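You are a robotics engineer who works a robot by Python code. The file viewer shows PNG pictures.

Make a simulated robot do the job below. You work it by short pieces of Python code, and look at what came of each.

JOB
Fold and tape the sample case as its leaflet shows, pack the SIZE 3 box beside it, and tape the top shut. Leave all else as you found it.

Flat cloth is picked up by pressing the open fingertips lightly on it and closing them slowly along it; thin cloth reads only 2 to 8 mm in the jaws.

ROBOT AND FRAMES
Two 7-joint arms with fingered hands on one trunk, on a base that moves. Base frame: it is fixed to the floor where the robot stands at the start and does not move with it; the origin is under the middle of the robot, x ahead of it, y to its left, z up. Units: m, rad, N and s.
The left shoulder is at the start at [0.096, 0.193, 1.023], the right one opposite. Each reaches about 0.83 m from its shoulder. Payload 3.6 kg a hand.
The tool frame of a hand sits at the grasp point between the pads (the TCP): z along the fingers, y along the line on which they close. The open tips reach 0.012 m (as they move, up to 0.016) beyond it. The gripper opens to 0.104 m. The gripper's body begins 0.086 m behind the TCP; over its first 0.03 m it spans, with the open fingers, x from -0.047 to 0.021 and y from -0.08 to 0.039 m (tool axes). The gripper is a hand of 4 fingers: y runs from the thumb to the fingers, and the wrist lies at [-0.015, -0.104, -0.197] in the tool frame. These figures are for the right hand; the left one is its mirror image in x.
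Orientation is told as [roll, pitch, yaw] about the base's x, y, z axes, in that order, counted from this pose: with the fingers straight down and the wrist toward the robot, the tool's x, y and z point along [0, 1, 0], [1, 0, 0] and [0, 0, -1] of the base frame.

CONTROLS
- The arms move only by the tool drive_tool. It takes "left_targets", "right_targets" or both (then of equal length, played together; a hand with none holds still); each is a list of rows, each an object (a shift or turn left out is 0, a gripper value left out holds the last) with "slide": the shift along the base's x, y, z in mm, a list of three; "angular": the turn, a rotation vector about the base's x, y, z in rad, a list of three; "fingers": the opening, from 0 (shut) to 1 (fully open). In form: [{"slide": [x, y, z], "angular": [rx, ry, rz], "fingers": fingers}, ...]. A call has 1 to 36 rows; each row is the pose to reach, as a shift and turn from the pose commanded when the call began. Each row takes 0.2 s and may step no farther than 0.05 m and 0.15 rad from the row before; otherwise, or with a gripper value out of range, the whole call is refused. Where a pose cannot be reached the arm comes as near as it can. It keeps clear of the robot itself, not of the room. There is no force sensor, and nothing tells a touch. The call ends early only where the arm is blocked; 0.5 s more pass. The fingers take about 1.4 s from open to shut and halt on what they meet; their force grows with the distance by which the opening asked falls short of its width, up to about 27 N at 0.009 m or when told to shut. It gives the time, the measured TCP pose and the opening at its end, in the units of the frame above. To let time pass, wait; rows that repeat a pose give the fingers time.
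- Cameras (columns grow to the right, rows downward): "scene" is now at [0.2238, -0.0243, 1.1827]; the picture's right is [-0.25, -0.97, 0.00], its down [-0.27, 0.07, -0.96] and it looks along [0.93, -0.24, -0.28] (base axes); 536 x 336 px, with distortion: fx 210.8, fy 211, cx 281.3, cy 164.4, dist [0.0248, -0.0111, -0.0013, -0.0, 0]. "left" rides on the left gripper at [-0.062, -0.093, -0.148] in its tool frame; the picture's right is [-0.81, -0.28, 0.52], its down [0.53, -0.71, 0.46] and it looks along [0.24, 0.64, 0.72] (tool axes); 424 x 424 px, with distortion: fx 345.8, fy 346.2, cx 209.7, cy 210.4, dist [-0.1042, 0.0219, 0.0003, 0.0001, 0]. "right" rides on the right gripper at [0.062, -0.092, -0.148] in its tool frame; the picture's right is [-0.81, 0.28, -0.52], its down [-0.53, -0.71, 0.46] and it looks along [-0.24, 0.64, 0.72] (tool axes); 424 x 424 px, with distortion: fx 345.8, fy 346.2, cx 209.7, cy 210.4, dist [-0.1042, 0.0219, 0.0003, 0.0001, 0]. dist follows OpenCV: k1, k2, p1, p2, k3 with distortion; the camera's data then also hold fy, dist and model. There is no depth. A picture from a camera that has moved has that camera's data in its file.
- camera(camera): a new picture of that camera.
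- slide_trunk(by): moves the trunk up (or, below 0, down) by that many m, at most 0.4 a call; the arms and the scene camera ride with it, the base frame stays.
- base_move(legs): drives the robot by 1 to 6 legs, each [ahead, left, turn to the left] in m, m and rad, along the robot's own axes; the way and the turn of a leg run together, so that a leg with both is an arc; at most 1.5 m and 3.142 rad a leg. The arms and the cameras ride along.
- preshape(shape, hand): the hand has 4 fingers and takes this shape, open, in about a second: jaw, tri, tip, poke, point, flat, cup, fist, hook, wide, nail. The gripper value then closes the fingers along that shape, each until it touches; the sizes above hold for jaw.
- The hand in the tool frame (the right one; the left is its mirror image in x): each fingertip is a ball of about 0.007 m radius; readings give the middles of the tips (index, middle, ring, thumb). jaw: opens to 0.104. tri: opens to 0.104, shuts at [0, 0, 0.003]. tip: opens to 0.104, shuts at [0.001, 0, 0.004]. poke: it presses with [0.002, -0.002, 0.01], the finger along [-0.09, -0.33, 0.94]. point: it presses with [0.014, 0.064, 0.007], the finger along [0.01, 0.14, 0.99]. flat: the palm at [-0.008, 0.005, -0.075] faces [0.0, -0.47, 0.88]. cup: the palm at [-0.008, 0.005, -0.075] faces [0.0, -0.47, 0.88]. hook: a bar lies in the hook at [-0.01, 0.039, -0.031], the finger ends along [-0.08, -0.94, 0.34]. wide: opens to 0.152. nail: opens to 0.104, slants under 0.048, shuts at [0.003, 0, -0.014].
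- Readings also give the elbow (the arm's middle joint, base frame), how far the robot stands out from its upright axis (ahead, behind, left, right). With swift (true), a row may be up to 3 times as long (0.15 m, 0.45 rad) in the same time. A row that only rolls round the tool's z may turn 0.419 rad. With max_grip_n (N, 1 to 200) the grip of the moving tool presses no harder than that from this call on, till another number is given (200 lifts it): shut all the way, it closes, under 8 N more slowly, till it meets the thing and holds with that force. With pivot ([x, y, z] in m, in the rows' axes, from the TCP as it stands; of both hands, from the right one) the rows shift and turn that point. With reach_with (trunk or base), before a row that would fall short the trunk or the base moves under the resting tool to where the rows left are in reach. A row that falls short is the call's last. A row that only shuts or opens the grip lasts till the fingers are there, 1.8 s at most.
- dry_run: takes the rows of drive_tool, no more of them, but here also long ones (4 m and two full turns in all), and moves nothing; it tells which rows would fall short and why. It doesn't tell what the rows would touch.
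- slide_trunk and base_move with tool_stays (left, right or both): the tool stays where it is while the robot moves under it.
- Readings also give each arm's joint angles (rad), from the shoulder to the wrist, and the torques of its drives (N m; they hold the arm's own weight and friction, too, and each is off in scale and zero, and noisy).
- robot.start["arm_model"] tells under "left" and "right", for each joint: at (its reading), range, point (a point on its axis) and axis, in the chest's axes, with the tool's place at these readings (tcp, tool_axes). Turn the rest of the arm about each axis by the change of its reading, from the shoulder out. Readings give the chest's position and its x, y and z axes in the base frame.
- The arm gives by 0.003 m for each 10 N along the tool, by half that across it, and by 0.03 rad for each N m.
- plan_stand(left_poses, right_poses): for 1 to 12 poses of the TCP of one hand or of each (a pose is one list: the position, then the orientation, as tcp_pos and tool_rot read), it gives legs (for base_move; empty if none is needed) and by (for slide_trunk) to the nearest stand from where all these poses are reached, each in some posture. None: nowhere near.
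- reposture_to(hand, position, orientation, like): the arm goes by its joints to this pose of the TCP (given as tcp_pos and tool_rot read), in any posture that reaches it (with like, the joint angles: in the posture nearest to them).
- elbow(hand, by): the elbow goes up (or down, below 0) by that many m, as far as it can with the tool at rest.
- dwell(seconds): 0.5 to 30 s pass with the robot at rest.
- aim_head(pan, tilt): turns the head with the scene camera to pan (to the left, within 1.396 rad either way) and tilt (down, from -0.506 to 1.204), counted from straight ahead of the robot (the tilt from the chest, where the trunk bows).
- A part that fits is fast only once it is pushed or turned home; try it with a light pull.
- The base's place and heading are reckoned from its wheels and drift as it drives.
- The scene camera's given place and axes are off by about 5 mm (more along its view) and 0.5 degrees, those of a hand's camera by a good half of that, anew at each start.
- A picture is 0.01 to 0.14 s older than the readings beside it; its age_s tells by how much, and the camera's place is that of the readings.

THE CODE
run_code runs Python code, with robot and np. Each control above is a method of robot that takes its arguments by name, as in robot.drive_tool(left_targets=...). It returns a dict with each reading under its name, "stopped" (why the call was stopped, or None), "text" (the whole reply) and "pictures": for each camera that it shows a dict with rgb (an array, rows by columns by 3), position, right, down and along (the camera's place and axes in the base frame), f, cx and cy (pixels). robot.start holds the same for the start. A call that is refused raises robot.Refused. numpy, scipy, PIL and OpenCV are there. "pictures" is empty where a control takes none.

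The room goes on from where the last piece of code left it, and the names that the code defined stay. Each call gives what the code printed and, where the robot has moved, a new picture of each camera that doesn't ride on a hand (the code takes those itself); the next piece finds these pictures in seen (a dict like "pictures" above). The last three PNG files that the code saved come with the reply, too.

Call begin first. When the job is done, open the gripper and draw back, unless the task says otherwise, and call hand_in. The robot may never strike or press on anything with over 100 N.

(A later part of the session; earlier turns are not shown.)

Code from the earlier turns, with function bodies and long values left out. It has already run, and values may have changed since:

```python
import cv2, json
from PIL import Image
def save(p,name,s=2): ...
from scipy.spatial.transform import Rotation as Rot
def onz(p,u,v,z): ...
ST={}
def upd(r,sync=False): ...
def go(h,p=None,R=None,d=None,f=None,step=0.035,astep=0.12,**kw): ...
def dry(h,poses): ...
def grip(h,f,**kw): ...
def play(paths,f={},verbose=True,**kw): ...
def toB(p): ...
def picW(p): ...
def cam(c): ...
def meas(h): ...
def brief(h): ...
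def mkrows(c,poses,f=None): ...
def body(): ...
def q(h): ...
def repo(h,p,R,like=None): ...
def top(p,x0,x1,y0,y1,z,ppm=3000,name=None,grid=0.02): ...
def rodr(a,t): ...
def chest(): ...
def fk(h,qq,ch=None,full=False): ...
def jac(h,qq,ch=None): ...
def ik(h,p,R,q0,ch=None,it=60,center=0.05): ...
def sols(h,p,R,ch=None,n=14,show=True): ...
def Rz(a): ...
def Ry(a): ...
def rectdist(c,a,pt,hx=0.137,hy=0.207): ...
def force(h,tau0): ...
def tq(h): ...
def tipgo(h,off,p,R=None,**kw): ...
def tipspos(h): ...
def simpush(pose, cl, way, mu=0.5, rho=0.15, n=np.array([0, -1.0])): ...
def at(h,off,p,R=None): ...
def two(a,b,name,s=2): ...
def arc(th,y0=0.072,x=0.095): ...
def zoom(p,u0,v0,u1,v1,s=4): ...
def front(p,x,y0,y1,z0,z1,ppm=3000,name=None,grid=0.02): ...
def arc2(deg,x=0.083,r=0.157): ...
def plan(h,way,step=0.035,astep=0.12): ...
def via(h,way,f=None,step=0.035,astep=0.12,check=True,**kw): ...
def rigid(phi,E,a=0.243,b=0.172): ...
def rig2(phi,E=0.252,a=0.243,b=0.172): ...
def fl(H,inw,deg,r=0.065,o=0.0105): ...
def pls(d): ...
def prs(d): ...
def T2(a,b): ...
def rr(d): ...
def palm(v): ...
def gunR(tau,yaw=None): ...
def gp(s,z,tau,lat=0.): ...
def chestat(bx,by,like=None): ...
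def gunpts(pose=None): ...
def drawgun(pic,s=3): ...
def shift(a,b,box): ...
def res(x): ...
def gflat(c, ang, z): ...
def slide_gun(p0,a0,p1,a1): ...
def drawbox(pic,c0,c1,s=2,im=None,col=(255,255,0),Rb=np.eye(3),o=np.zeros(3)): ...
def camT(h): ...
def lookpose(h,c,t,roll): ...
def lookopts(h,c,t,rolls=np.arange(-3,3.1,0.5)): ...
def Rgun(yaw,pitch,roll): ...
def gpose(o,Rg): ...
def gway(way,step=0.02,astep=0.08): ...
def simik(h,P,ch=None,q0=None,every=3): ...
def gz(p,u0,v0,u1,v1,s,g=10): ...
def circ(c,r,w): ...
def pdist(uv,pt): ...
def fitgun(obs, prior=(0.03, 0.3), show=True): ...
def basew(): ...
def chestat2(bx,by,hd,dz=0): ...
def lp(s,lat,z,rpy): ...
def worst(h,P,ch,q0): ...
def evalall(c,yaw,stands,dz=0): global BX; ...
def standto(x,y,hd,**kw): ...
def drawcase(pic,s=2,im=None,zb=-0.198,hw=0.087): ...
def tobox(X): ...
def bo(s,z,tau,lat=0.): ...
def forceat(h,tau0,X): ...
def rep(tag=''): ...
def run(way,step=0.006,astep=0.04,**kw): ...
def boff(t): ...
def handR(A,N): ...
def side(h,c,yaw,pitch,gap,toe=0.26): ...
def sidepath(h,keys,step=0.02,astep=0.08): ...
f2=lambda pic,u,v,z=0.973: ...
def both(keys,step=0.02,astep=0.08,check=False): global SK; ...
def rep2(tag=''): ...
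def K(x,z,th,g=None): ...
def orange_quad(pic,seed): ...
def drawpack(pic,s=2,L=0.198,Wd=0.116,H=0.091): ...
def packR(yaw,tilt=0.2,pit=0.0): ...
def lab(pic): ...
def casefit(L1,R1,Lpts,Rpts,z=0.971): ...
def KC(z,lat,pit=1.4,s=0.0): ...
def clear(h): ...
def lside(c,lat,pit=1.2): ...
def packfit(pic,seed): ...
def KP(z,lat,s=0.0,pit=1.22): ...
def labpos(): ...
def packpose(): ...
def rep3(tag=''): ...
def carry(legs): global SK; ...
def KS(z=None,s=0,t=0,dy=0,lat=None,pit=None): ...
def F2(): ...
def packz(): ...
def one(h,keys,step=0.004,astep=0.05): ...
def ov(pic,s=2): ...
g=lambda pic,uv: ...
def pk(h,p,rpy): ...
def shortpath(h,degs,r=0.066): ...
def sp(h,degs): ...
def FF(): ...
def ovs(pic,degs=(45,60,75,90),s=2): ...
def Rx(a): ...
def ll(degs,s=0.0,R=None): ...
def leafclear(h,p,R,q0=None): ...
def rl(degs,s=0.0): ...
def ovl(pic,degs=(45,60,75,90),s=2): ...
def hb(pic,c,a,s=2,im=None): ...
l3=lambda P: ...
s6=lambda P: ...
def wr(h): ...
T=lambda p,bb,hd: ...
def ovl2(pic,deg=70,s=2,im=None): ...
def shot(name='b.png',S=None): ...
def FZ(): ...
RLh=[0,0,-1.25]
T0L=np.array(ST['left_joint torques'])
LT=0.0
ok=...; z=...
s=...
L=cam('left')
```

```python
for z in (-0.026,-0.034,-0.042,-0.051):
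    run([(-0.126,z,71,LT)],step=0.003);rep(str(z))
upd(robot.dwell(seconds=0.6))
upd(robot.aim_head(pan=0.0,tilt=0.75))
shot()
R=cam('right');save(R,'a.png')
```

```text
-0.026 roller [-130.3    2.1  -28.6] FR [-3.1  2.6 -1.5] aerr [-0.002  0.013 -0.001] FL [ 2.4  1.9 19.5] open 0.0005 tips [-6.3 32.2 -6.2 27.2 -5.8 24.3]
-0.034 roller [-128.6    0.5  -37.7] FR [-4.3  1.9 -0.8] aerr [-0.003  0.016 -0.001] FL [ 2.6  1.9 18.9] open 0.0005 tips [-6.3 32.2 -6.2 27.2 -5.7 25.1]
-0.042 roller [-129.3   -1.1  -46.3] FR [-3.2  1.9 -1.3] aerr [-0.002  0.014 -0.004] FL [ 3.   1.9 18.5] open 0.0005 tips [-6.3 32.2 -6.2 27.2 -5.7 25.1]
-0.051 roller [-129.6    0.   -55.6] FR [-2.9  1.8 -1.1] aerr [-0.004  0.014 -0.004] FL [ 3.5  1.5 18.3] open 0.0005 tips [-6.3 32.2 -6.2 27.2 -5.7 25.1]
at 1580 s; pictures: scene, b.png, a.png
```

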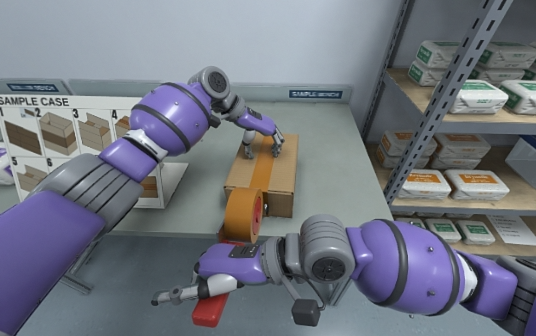

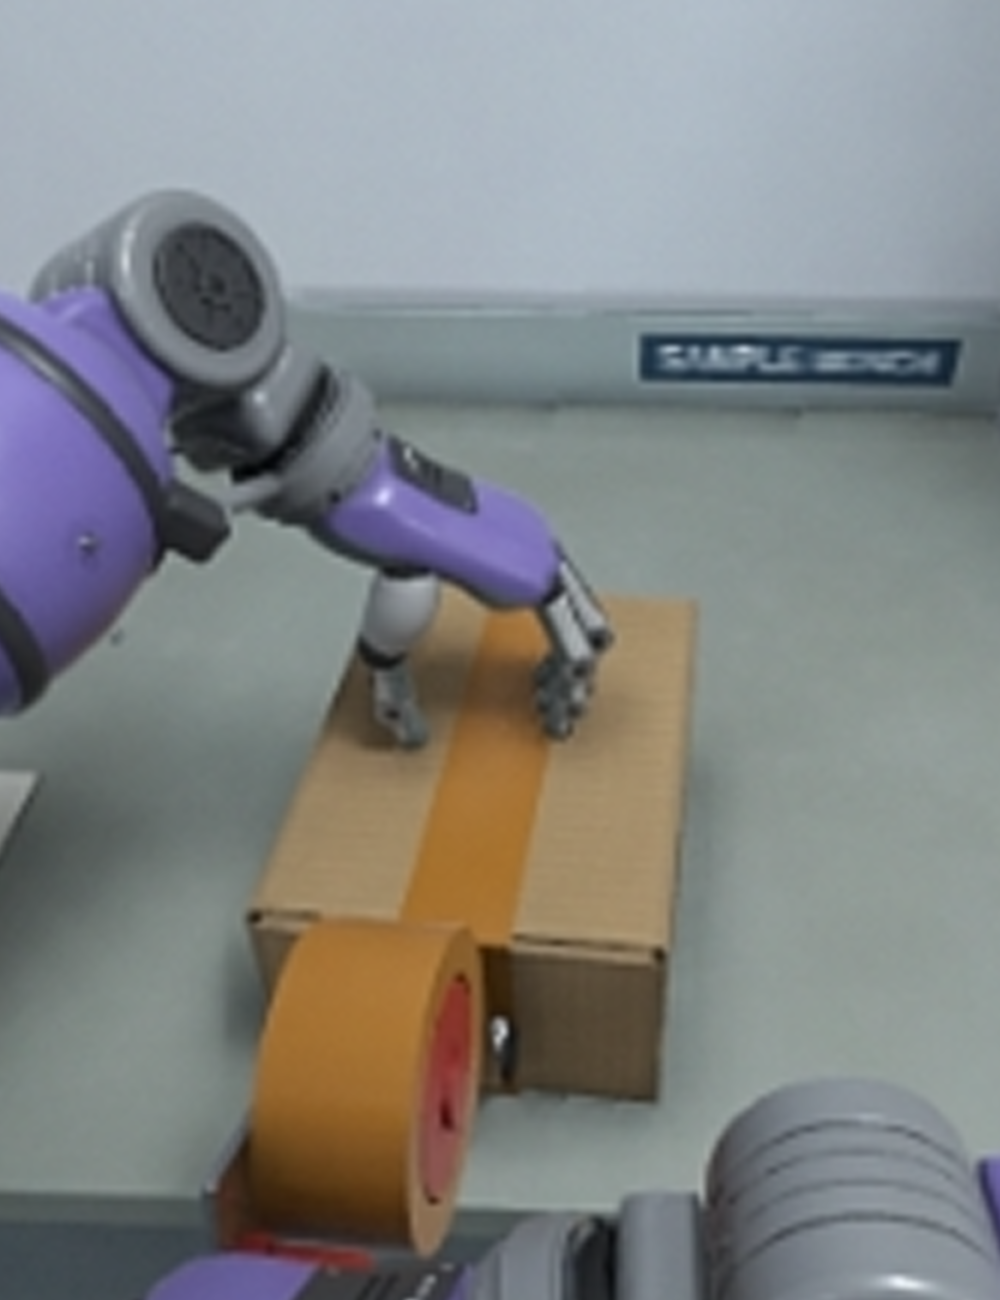

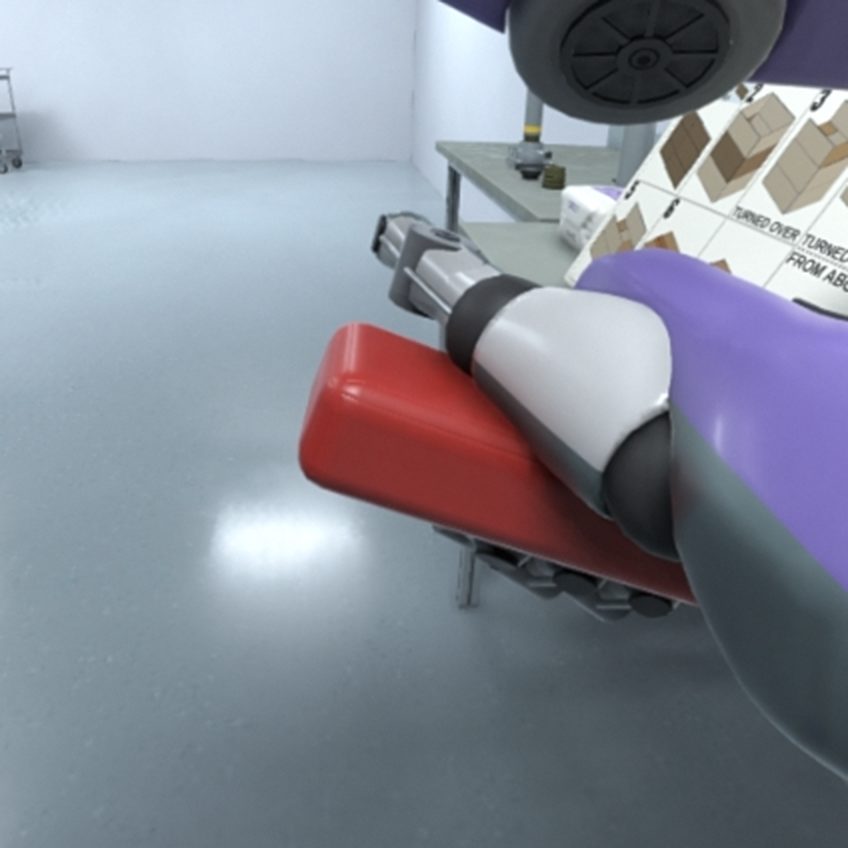

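```python
run([(-0.1235,-0.051,71,LT)],step=0.002);rep('press')
for t,ex_,z in ((58,None,-0.055),(45,0.002,-0.058),(38,0.003,-0.059),(31,0.005,-0.059),(27,0.007,-0.059)):
    s=-0.127 if ex_ is None else -0.121-boff(t)+ex_
    ok=run([(s,z,t,LT)],step=0.003,astep=0.04);rep(f'{t} {s:.4f}')
    if not ok: break
upd(robot.dwell(seconds=1))
shot();L=cam('left');Image.fromarray(drawgun(L,2)).save('a.png')
```

```text
press roller [-127.9   -1.2  -53.8] FR [-3.5  2.2 -1.6] aerr [-0.007  0.011 -0.005] FL [ 2.1  1.6 18.8] open 0.0005 tips [-6.3 32.2 -6.2 29.2 -5.7 25.1]
58 -0.1270 roller [-129.2   -1.3  -56.9] FR [-1.3  1.2 -0.7] aerr [-0.002  0.008 -0.005] FL [ 2.4  1.8 18.7] open 0.0005 tips [-6.3 32.2 -6.2 29.2 -5.7 25.1]
45 -0.1284 roller [-129.5    0.1  -58.9] FR [ 1.   2.8 -3.9] aerr [ 0.003  0.004 -0.006] FL [ 1.7  1.8 19.7] open 0.0005 tips [-6.3 32.2 -5.  27.9 -5.5 23.2]
38 -0.1304 roller [-133.4   -1.7  -59.3] FR [ 0.5  4.2 -5.6] aerr [-0.001  0.003 -0.006] FL [ 1.5  1.2 18.9] open 0.0005 tips [-6.3 32.2 -5.  27.9 -5.5 23.2]
31 -0.1312 roller [-136.4   -1.6  -57.7] FR [-2.8  4.7 -2.1] aerr [-0.007  0.005 -0.   ] FL [ 3.1  1.6 18.4] open 0.0005 tips [-6.3 32.2 -6.3 28.5 -6.2 24.6]
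27 -0.1307 roller [-135.7   -1.9  -55.4] FR [-5.6  5.   2.4] aerr [-0.006  0.    -0.004] FL [ 4.2  1.8 18.2] open 0.0005 tips [-6.3 32.2 -5.8 29.6 -6.2 24.6]
at 1589 s; pictures: scene, b.png, a.png
```

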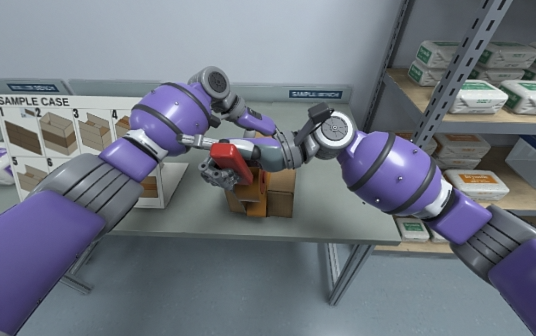

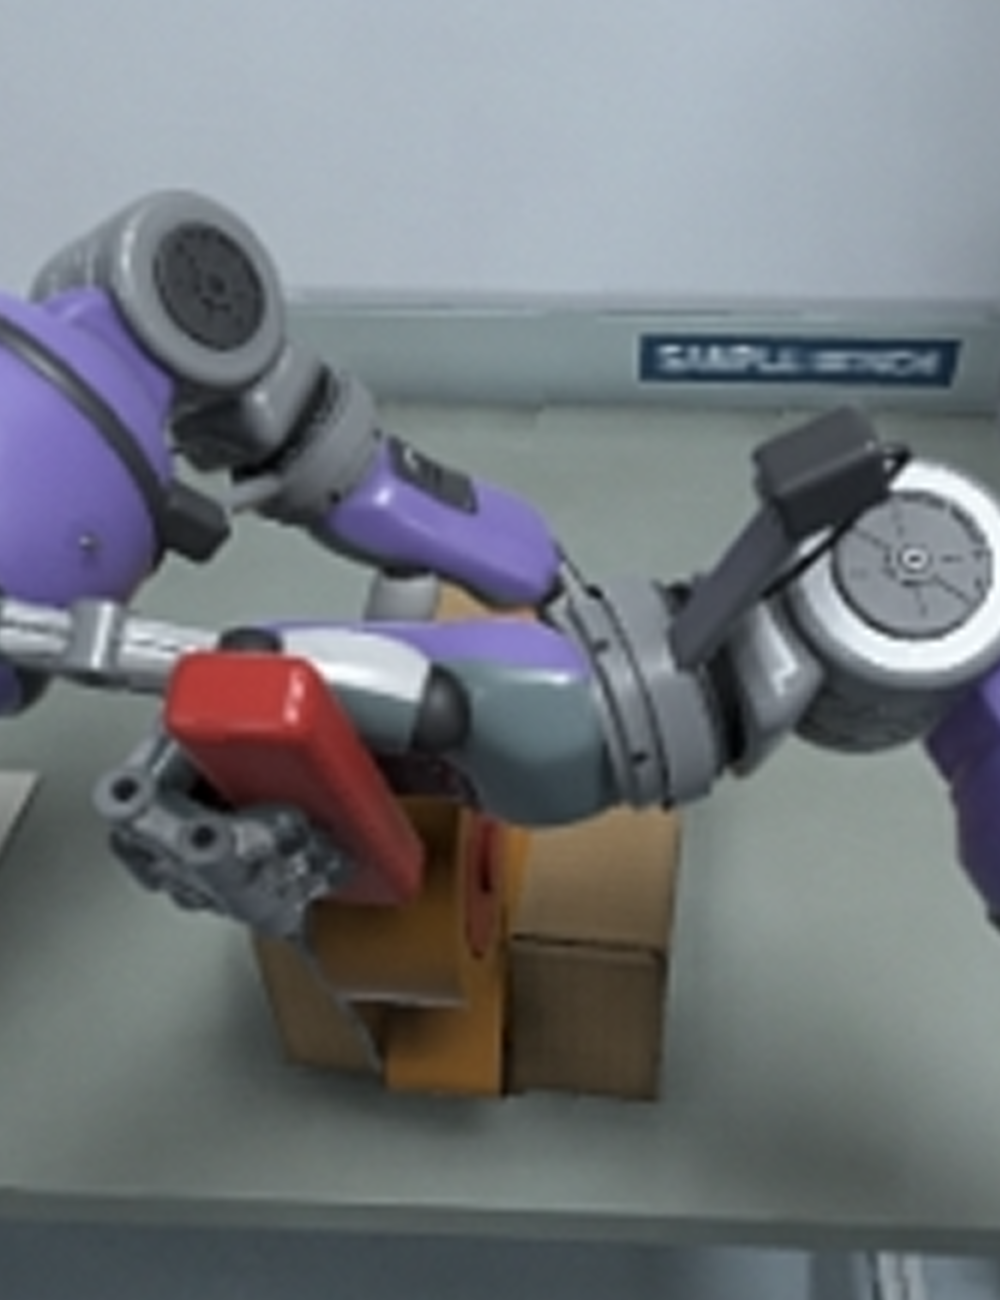

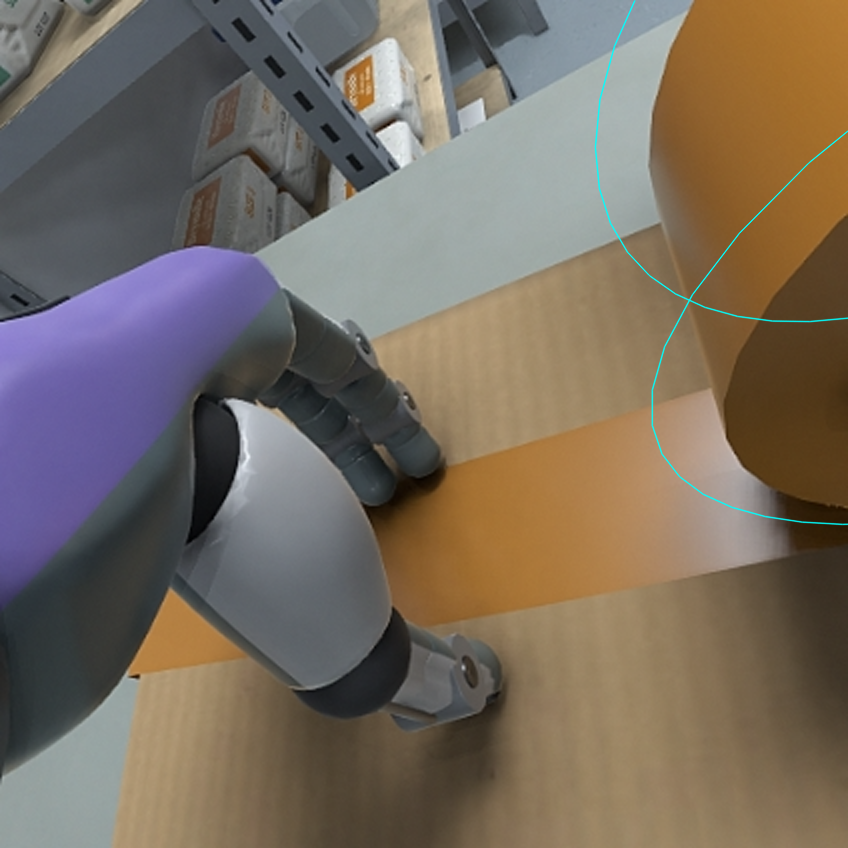

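```python
run([(-0.143,-0.059,29,LT)],step=0.003);rep('back')
via('left',[lp(-0.003,0.004,0.05,RLh)],step=0.015,verbose=False)
p,Rr=lp(-0.07,0.17,0.05,[0,-0.15,-1.3]);print(leafclear('left',p,Rr))
print(dry('left',plan('left',[lp(-0.02,0.11,0.07,[0,-0.1,-1.25]),(p,Rr)]))[:30])
via('left',[lp(-0.02,0.11,0.07,[0,-0.1,-1.25]),(p,Rr)],step=0.025)
L=cam('left');save(L,'a.png',3)
```

```text
back roller [-142.5    1.   -59.8] FR [ 2.8  4.5 -7.7] aerr [-0.003 -0.003  0.001] FL [ 1.5  2.4 18.9] open 0.0005 tips [-6.3 32.2 -5.5 28.1 -5.7 23.1]
([0.118, 0.086], array([0.1 , 0.66, 1.12]), 0.53, 0.0)
every row is in reach
left fin
left: p=[0.1163 0.5336 0.9411] rpy=[-0.003 -0.153 -1.349] open=0.0525 err=[-2.1  2.1  1.6] aerr=[-0.004  0.002  0.003]
at 1594 s; pictures: scene, a.png
```

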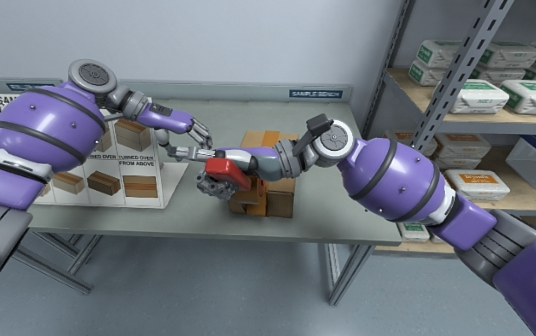

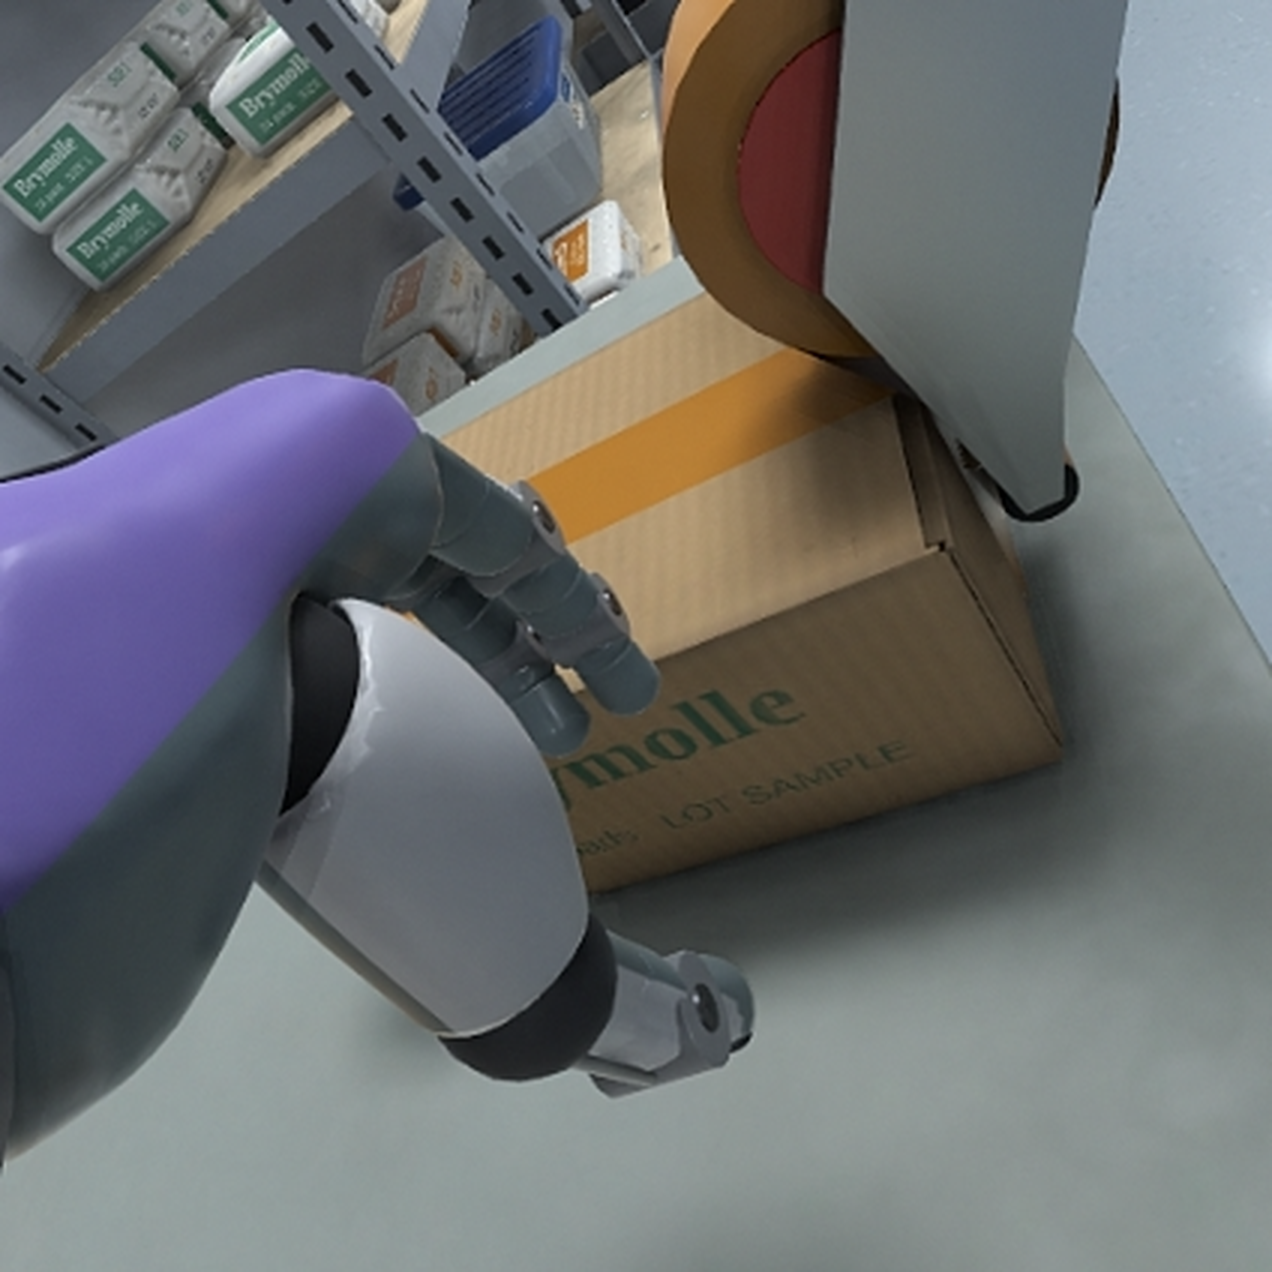

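```python
run([(-0.158,-0.056,31,LT)],step=0.003);rep('back')
L2=cam('left');Image.fromarray(np.hstack([cv2.resize(x['rgb'][90:230,260:400],None,fx=6,fy=6,interpolation=cv2.INTER_CUBIC) for x in(L,L2)])).save('a.png')
```

```text
back roller [-159.4   -1.6  -57.3] FR [ 2.6  4.6 -6.5] aerr [-0.004  0.007  0.002] FL [ 2.5 -2.5 -0.5] open 0.0005 tips [-6.3 32.2 -5.5 28.1 -5.7 23.1]
at 1597 s; pictures: scene, a.png
```

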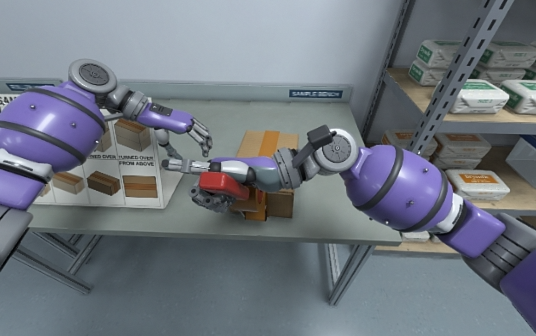

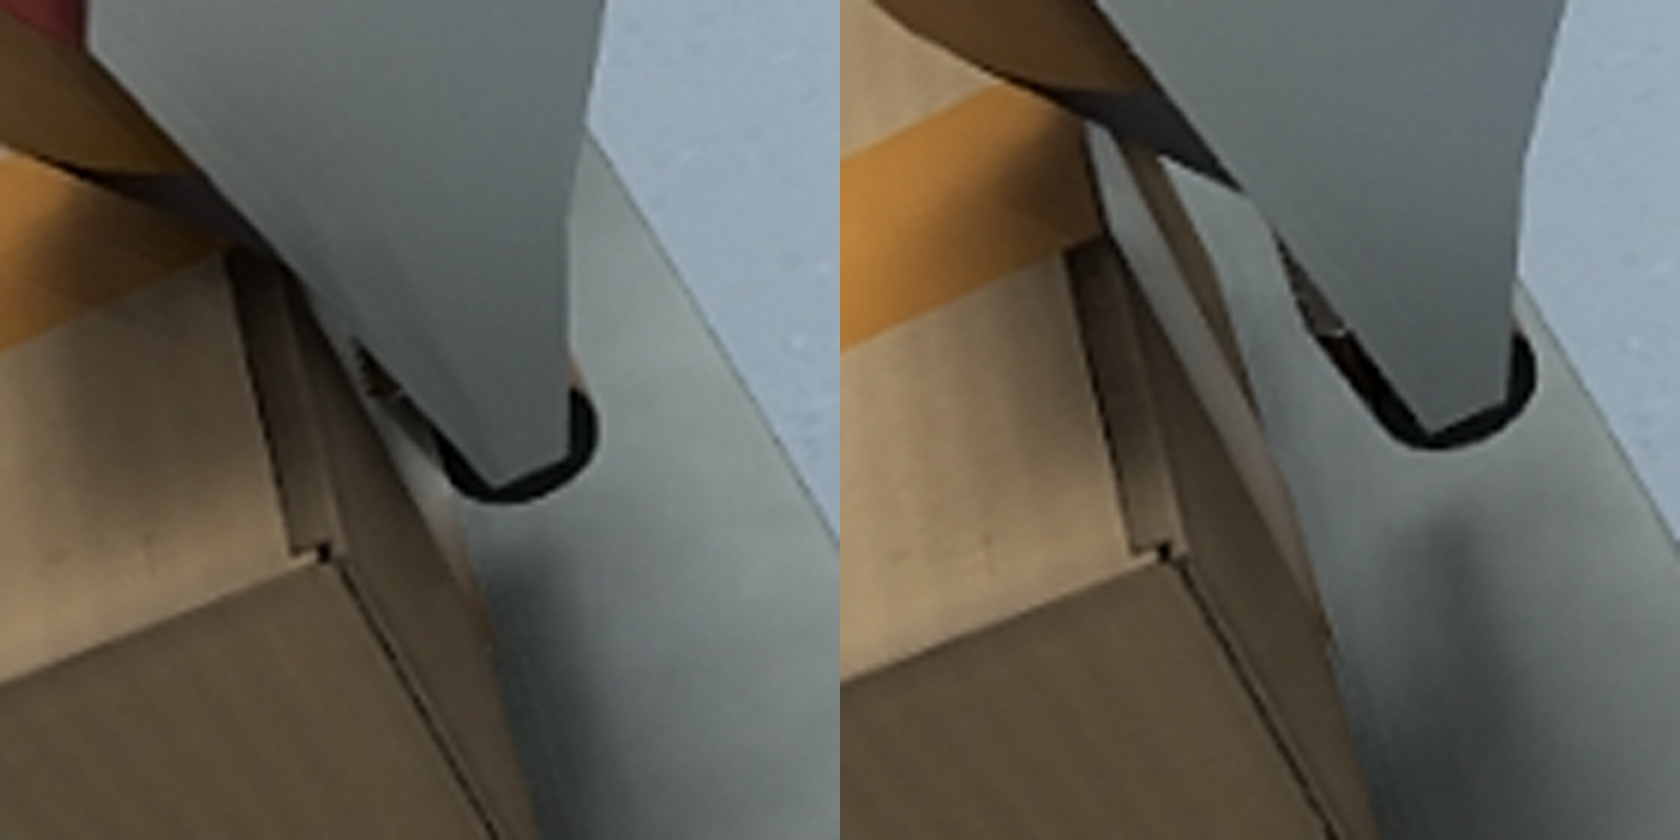

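```python
via('left',[lp(-0.04,0.15,0.13,[0,-0.1,-1.2])],verbose=False)
P=gway([bo(-0.175,-0.04,31),([0.0,0.20,0.86],gunR(30,0)),([0.06,0.11,0.86],gunR(35,0)),([0.17,0.10,0.865],gunR(60,0)),([0.186,0.085,0.86],np.eye(3))],step=0.014,astep=0.06)
print(len(P));simik('right',P,every=8)
k=max(1,int(np.ceil(len(P)/36)));t=dry('right',P[::-1][::k][::-1]);print(t[:200])
if t.startswith('every'):
    play({'right':P});print(ST['right_opening'],palm(ST['right_fingertips'])[:3,1:].ravel(),np.round(ST['right_joint angles'],2))
    p,Rr=lookpose('left',[0.08,0.47,1.14],[0.07,0.20,0.80],-0.7);print(leafclear('left',p,Rr));via('left',[(p,Rr)])
    L=cam('left');PL1=(L,meas('right'));Image.fromarray(drawgun(L,3)).save('a.png');shot()
```

```text
58
0 [ 1.31  0.48 -0.94  2.    1.92 -0.91  0.5 ] 0.0 0.51 el [-0.13 -0.03  0.98] wr [-0.02  0.22  1.08]
8 [ 1.08  0.64 -0.59  2.13  2.06 -1.17  0.48] 0.0 0.38 el [-0.18 -0.08  0.96] wr [-0.03  0.12  1.1 ]
16 [ 0.92  0.76 -0.26  2.06  2.26 -1.46  0.33] 0.0 0.46 el [-0.23 -0.12  0.97] wr [-0.01  0.02  1.1 ]
24 [ 0.9   0.84 -0.2   1.87  2.25 -1.6  -0.01] 0.0 0.4 el [-0.23 -0.14  0.98] wr [ 0.02 -0.04  1.09]
32 [ 1.02  0.94 -0.46  1.85  2.07 -1.5  -0.36] 0.0 0.51 el [-0.22 -0.15  1.01] wr [ 0.02 -0.02  1.08]
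40 [ 1.48  1.02 -1.09  1.97  1.83 -1.42 -0.23] 0.0 0.54 el [-0.18 -0.16  1.08] wr [0.01 0.06 1.09]
48 [ 1.8   0.9  -1.58  2.03  1.53 -1.48 -0.03] 0.0 0.48 el [-0.14 -0.13  1.11] wr [-0.01  0.13  1.07]
56 [ 1.91  0.71 -1.91  2.    1.28 -1.64  0.14] 0.0 0.37 el [-0.1  -0.08  1.12] wr [-0.03  0.18  1.01]
57 [ 1.92  0.68 -1.95  1.99  1.25 -1.66  0.15] 0.0 0.35 el [-0.09 -0.08  1.12] wr [-0.04  0.18  1.01]
every row is in reach
right fingertips at the last pose, as now bent (base frame): [[0.741, -0.526, 0.857], [0.758, -0.526, 0.859], [0.775, -0.528, 0.86], [0.712, -0.491, 0.793]]
right: p=[-0.0716  0.0603  0.8242] rpy=[-0.177  1.109  1.164] open=0.0004 err=[-0.5  0.1  1.4] aerr=[-0.014 -0.005 -0.006]
0.0004 [-0.006   0.0326 -0.0055  0.0281 -0.0057  0.0231] [ 1.64  0.73 -1.6   2.    1.1  -1.9   0.07]
([0.129, 0.129], array([0.13, 0.54, 1.11]), 0.45, 0.0)
left: p=[0.0508 0.3807 0.9805] rpy=[-0.929  0.278 -0.837] open=0.0525 err=[-1.8  2.9 -0.6] aerr=[-0.004 -0.001  0.   ]
at 1612 s; pictures: scene, a.png, b.png
```

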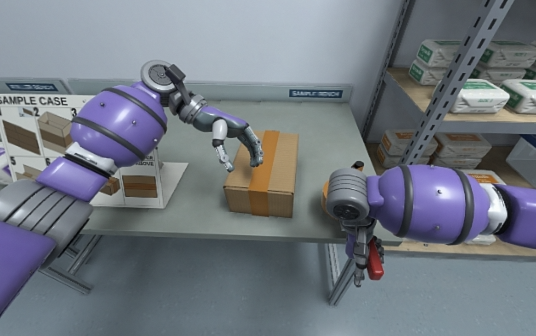

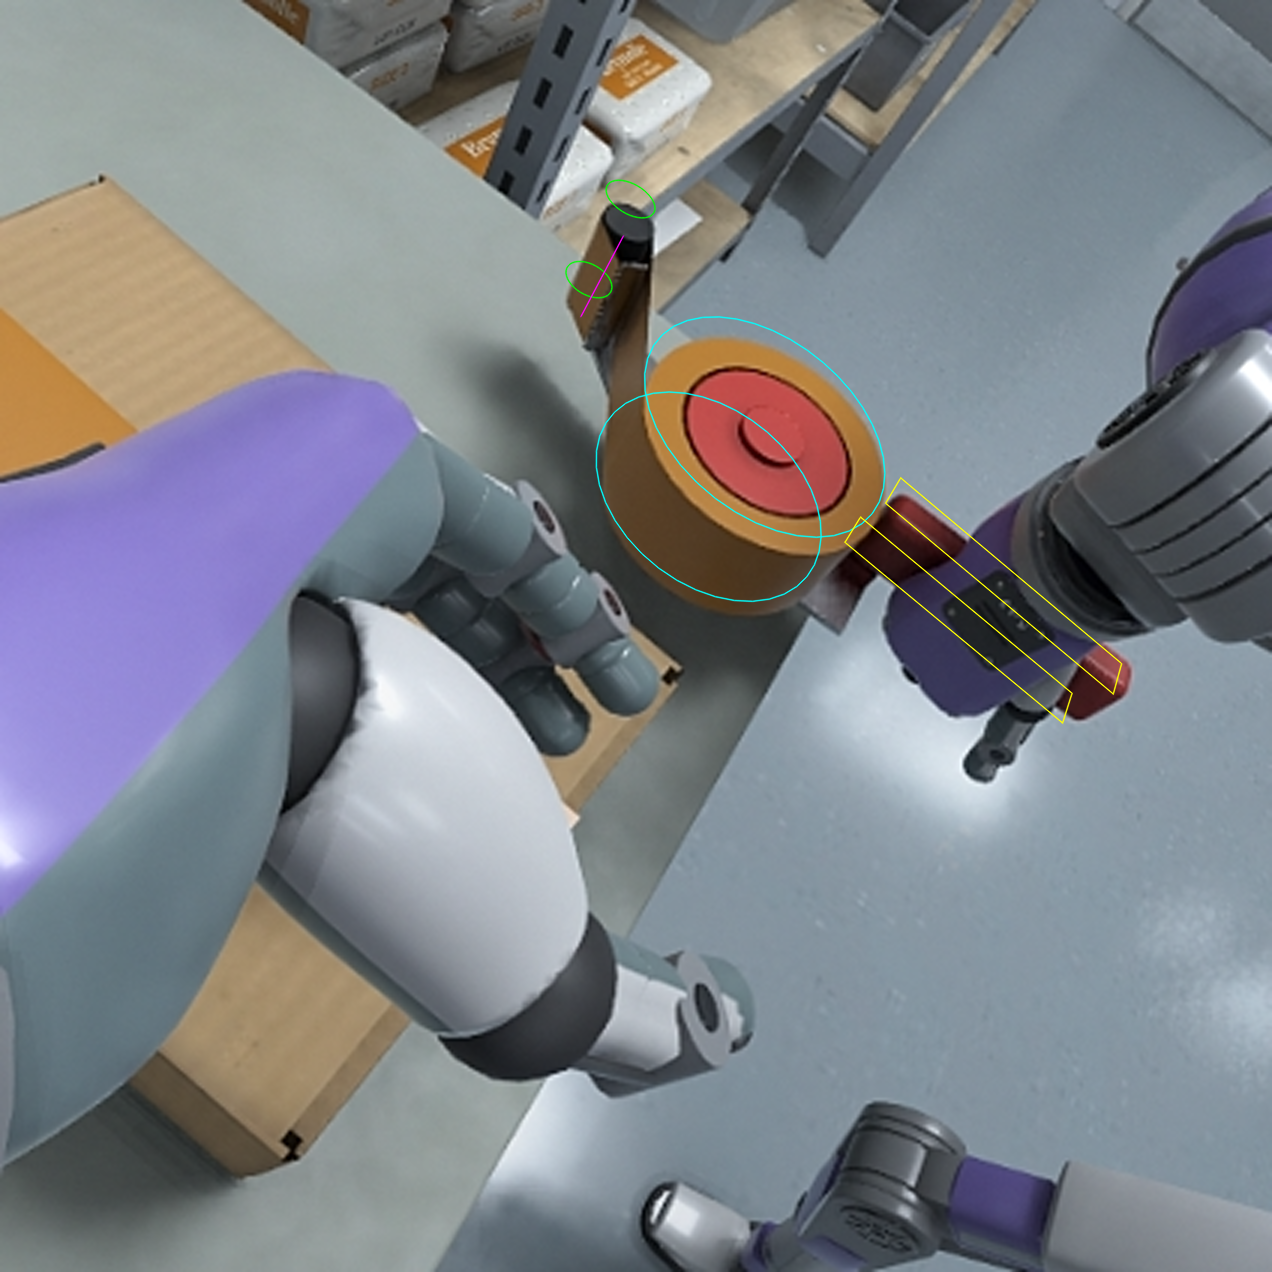

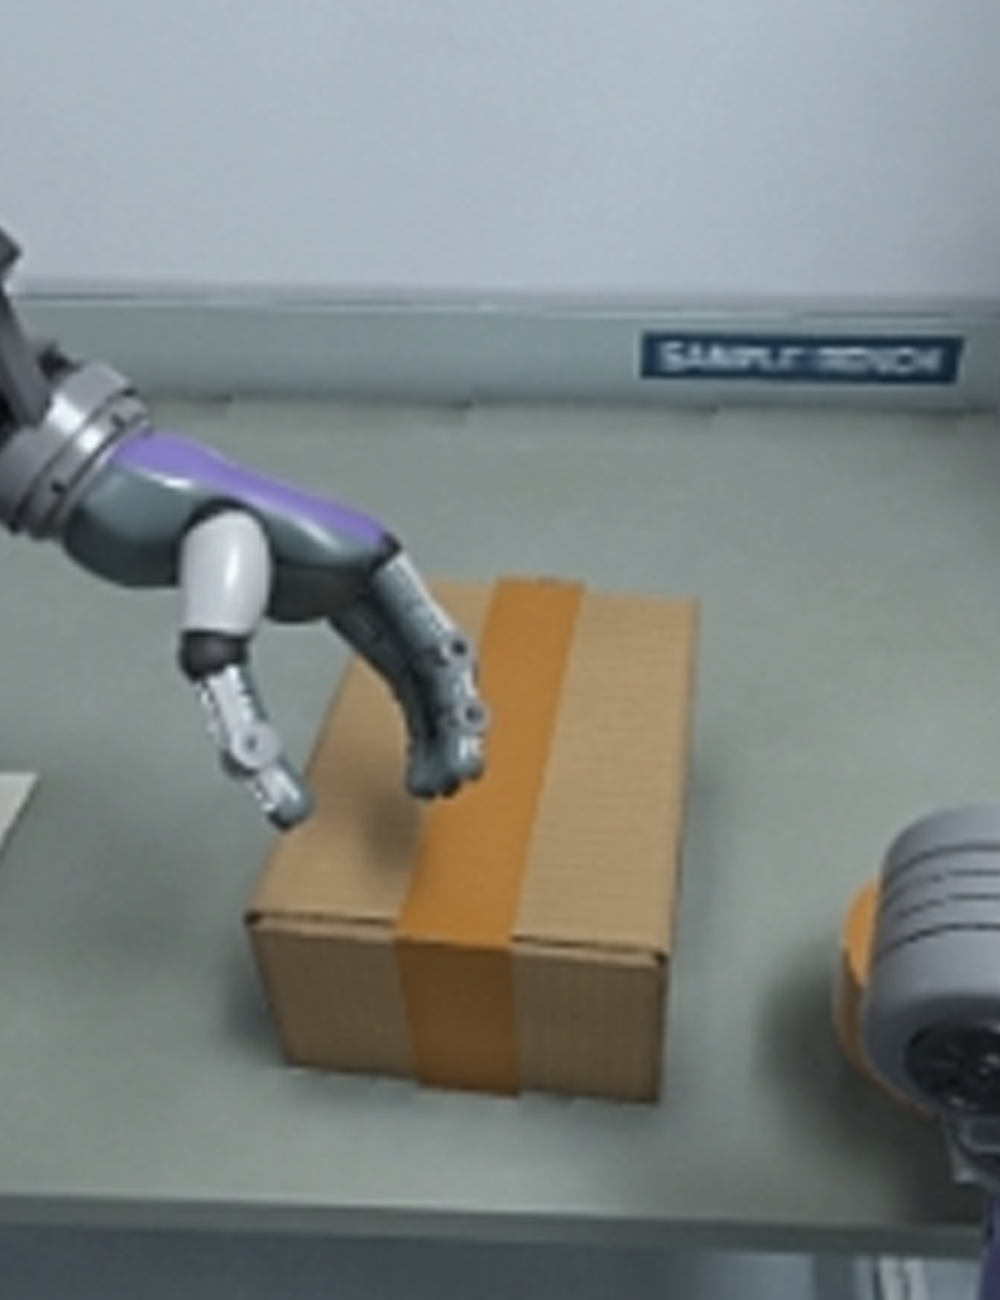

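```python
obs=[(PL1[0],PL1[1],1.0,{'RR':l3([(648,385),(690,344),(740,339),(800,362),(860,415),(884,480),(865,535),(810,555),(740,530),(680,470),(650,420)]),'RL':l3([(606,480),(625,545),(680,598),(750,614),(795,603)]),'rR':l3([(606,218),(625,204),(650,220),(652,238),(630,242)]),'rL':l3([(568,300)])})]
GR,GO=fitgun(obs,prior=(0.01,0.08))
o,Rg=gunpts();print(o,Rot.from_matrix(Rg).as_rotvec(),'bench edge',onz(L,800/3,620/3,0.78),onz(L,640/3,912/3,0.78))
print(tipspos('right'))
Rp=Rz(0.10)
play({'right':gway([([0.186,0.10,0.84],Rp)],step=0.008,astep=0.03)});print(tipspos('right'));T0R=np.array(ST['right_joint torques'])
L=cam('left');Image.fromarray(drawgun(L,3)).save('a.png')
```

```text
dx [-0.0047 -0.002  -0.0111 -0.0072  0.0176  0.021 ] res [ 0.8 -0.6  0.1  0.2  0.6 -0.4 -0.5  0.7 -0.3 -1.9  0.2 -1.   0.4  1.1
 -0.4 -0.2 -0.1  0.4  0.3  0.3  0.8  0.3 -0.5 -0.2 -1.1 -0.1  0.2  0.3] sd [0.001  0.0011 0.0001 0.0167 0.013  0.0164]
[0.1807 0.0821 0.851 ] [-0.012   0.0132  0.0173] bench edge [0.0056 0.1144 0.78  ] [-0.0004  0.2913  0.78  ]
[[-0.0716  0.0981  0.8592]
 [-0.0543  0.0984  0.8598]
 [-0.0373  0.0992  0.8612]
 [-0.1035  0.1297  0.7958]]
right: p=[-0.0646  0.0566  0.8088] rpy=[-0.195  1.089  1.231] open=0.0004 err=[-1.3 -0.9 -0.6] aerr=[-0.006 -0.004 -0.002]
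[[-0.0682  0.0943  0.8444]
 [-0.051   0.096   0.8452]
 [-0.0337  0.0993  0.8476]
 [-0.1016  0.1236  0.7807]]
at 1613 s; pictures: scene, a.png
```

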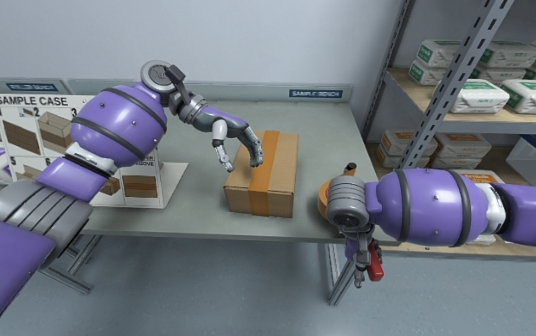

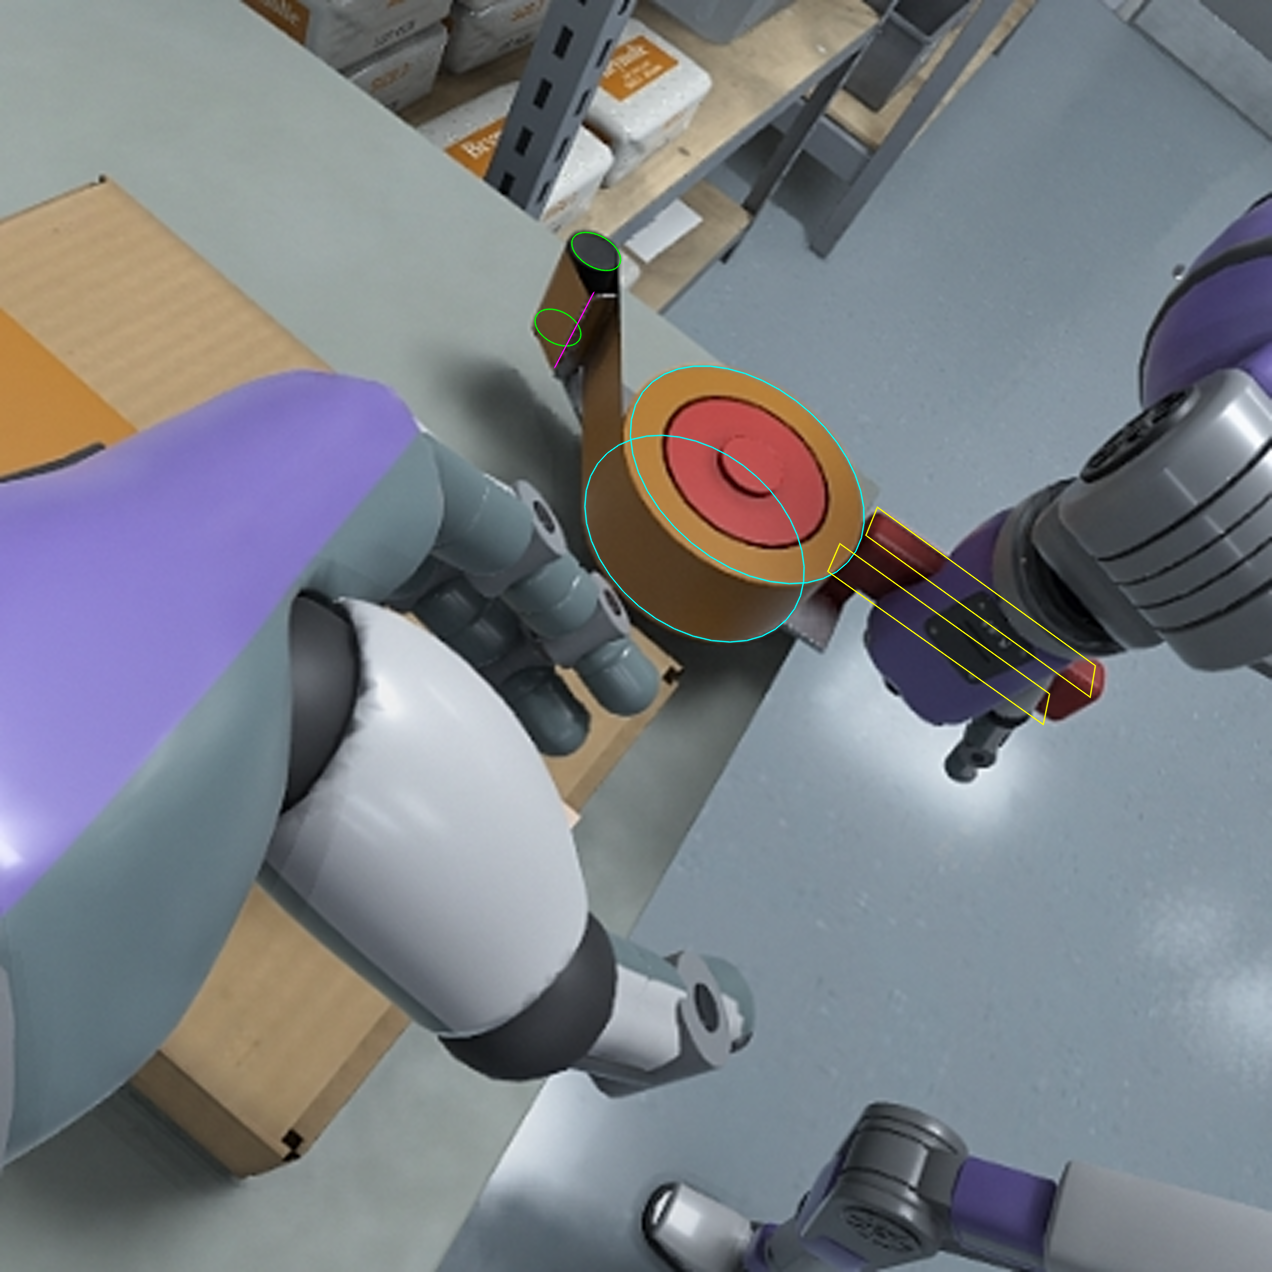

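```python
for z in (0.822,0.813,0.809):
    play({'right':gway([([0.190,0.10,z],Rp)],step=0.005)},verbose=False);print(z,gunpts()[0],forceat('right',T0R,gunpts()[0]-0.11*Rp[:,0]).round(1))
for f_ in (0.3,0.6,1.0):
    grip('right',f_,verbose=False);print(f_,ST['right_opening'],tipspos('right')[:3].round(3).tolist(),force('right',T0R).round(1))
L=cam('left');Ra=cam('right');two(L,Ra,'a.png')
```

```text
0.822 [0.1897 0.1004 0.8225] [ 0.3 -0.2 -0.6]
0.813 [0.1894 0.0998 0.814 ] [ 0.1 -0.1 -0. ]
0.809 [0.1893 0.0984 0.8098] [-0.7  0.6  0.8]
0.3 0.0131 [[-0.061, 0.099, 0.786], [-0.044, 0.093, 0.789], [-0.028, 0.092, 0.793]] [2.7 0.9 1.4]
0.6 0.024 [[-0.061, 0.091, 0.778], [-0.045, 0.085, 0.776], [-0.028, 0.085, 0.784]] [2.  1.4 2.9]
1.0 0.0397 [[-0.062, 0.09, 0.756], [-0.043, 0.083, 0.752], [-0.026, 0.081, 0.76]] [2.  0.8 2.2]
at 1619 s; pictures: scene, a.png
```

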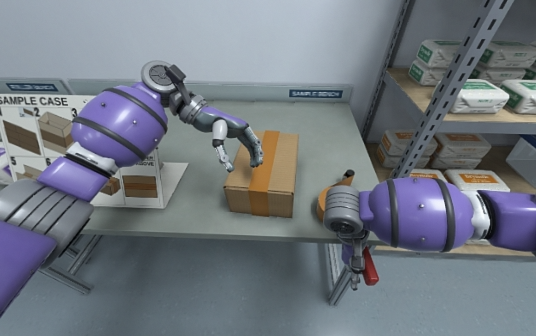

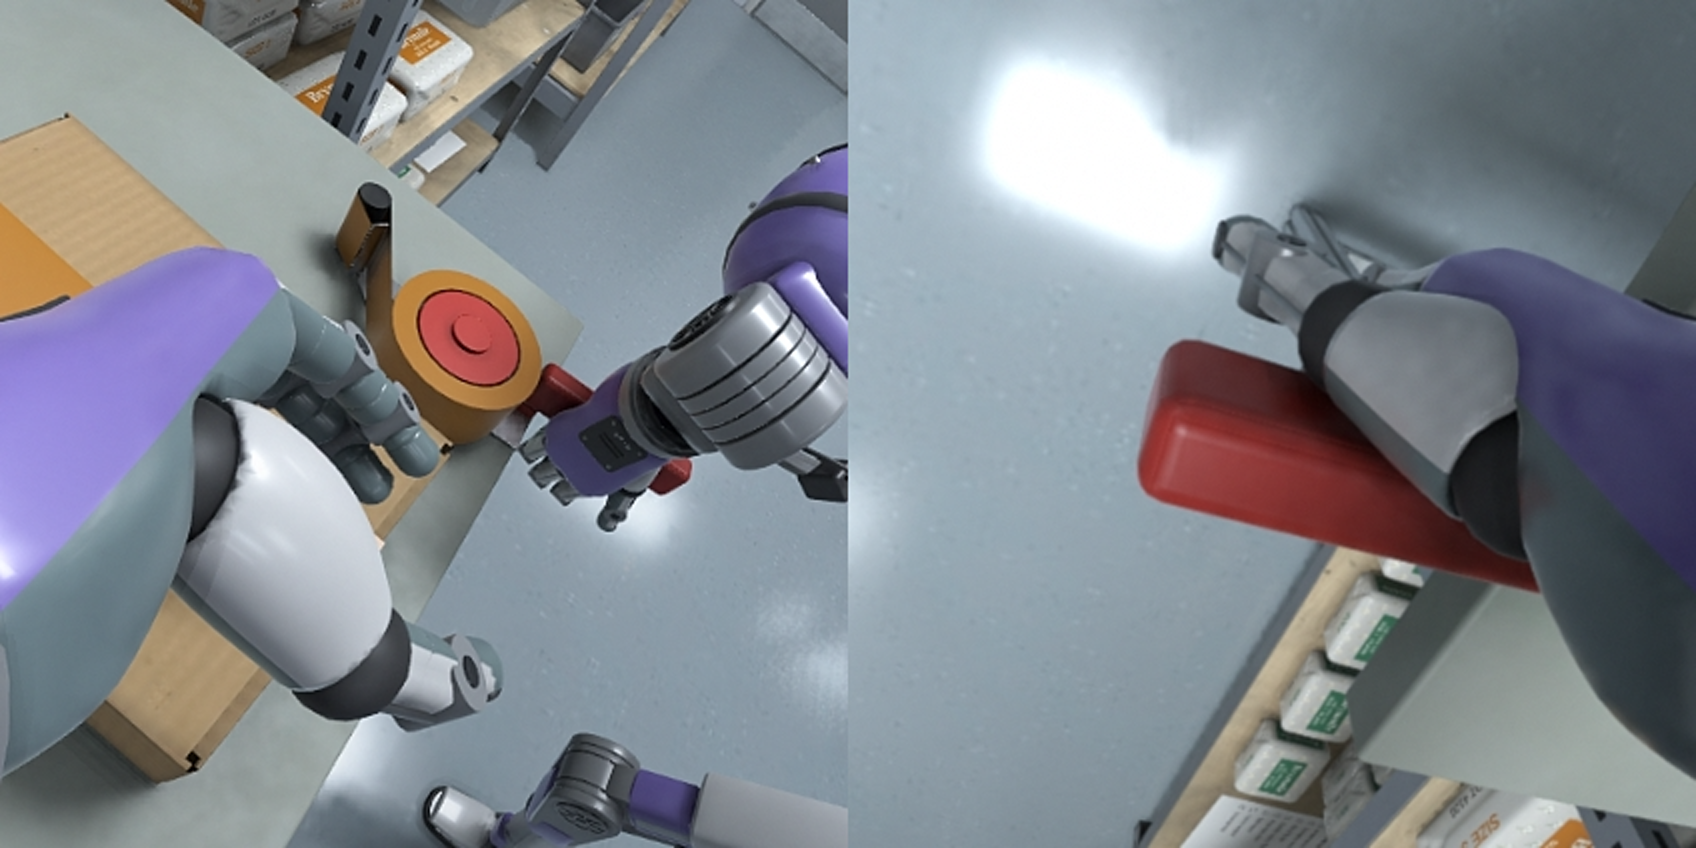

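```python
via('left',[(np.array([0.02,0.47,1.10]),[-0.2,0.0,-0.9])],verbose=False)
go('right',d=[-0.012,0.075,0.0],step=0.008);print(force('right',T0R).round(1),tipspos('right'))
go('right',d=[0,0.0,0.16],step=0.02)
R=cam('right');save(R,'a.png')
```

```text
right: p=[-0.0722  0.1334  0.779 ] rpy=[-0.191  1.081  1.232] open=0.0398 err=[-0.9  0.8  0.6] aerr=[ 0.002 -0.004 -0.004]
[ 2.2 -0.5  0.8] [[-0.0737  0.1645  0.7569]
 [-0.0556  0.1574  0.7528]
 [-0.0386  0.1553  0.7612]
 [-0.1084  0.1993  0.7508]]
right: p=[-0.0722  0.1323  0.9359] rpy=[-0.19   1.079  1.234] open=0.0398 err=[-0.9 -0.3 -2.5] aerr=[ 0.004 -0.005 -0.003]
at 1625 s; pictures: scene, a.png
```

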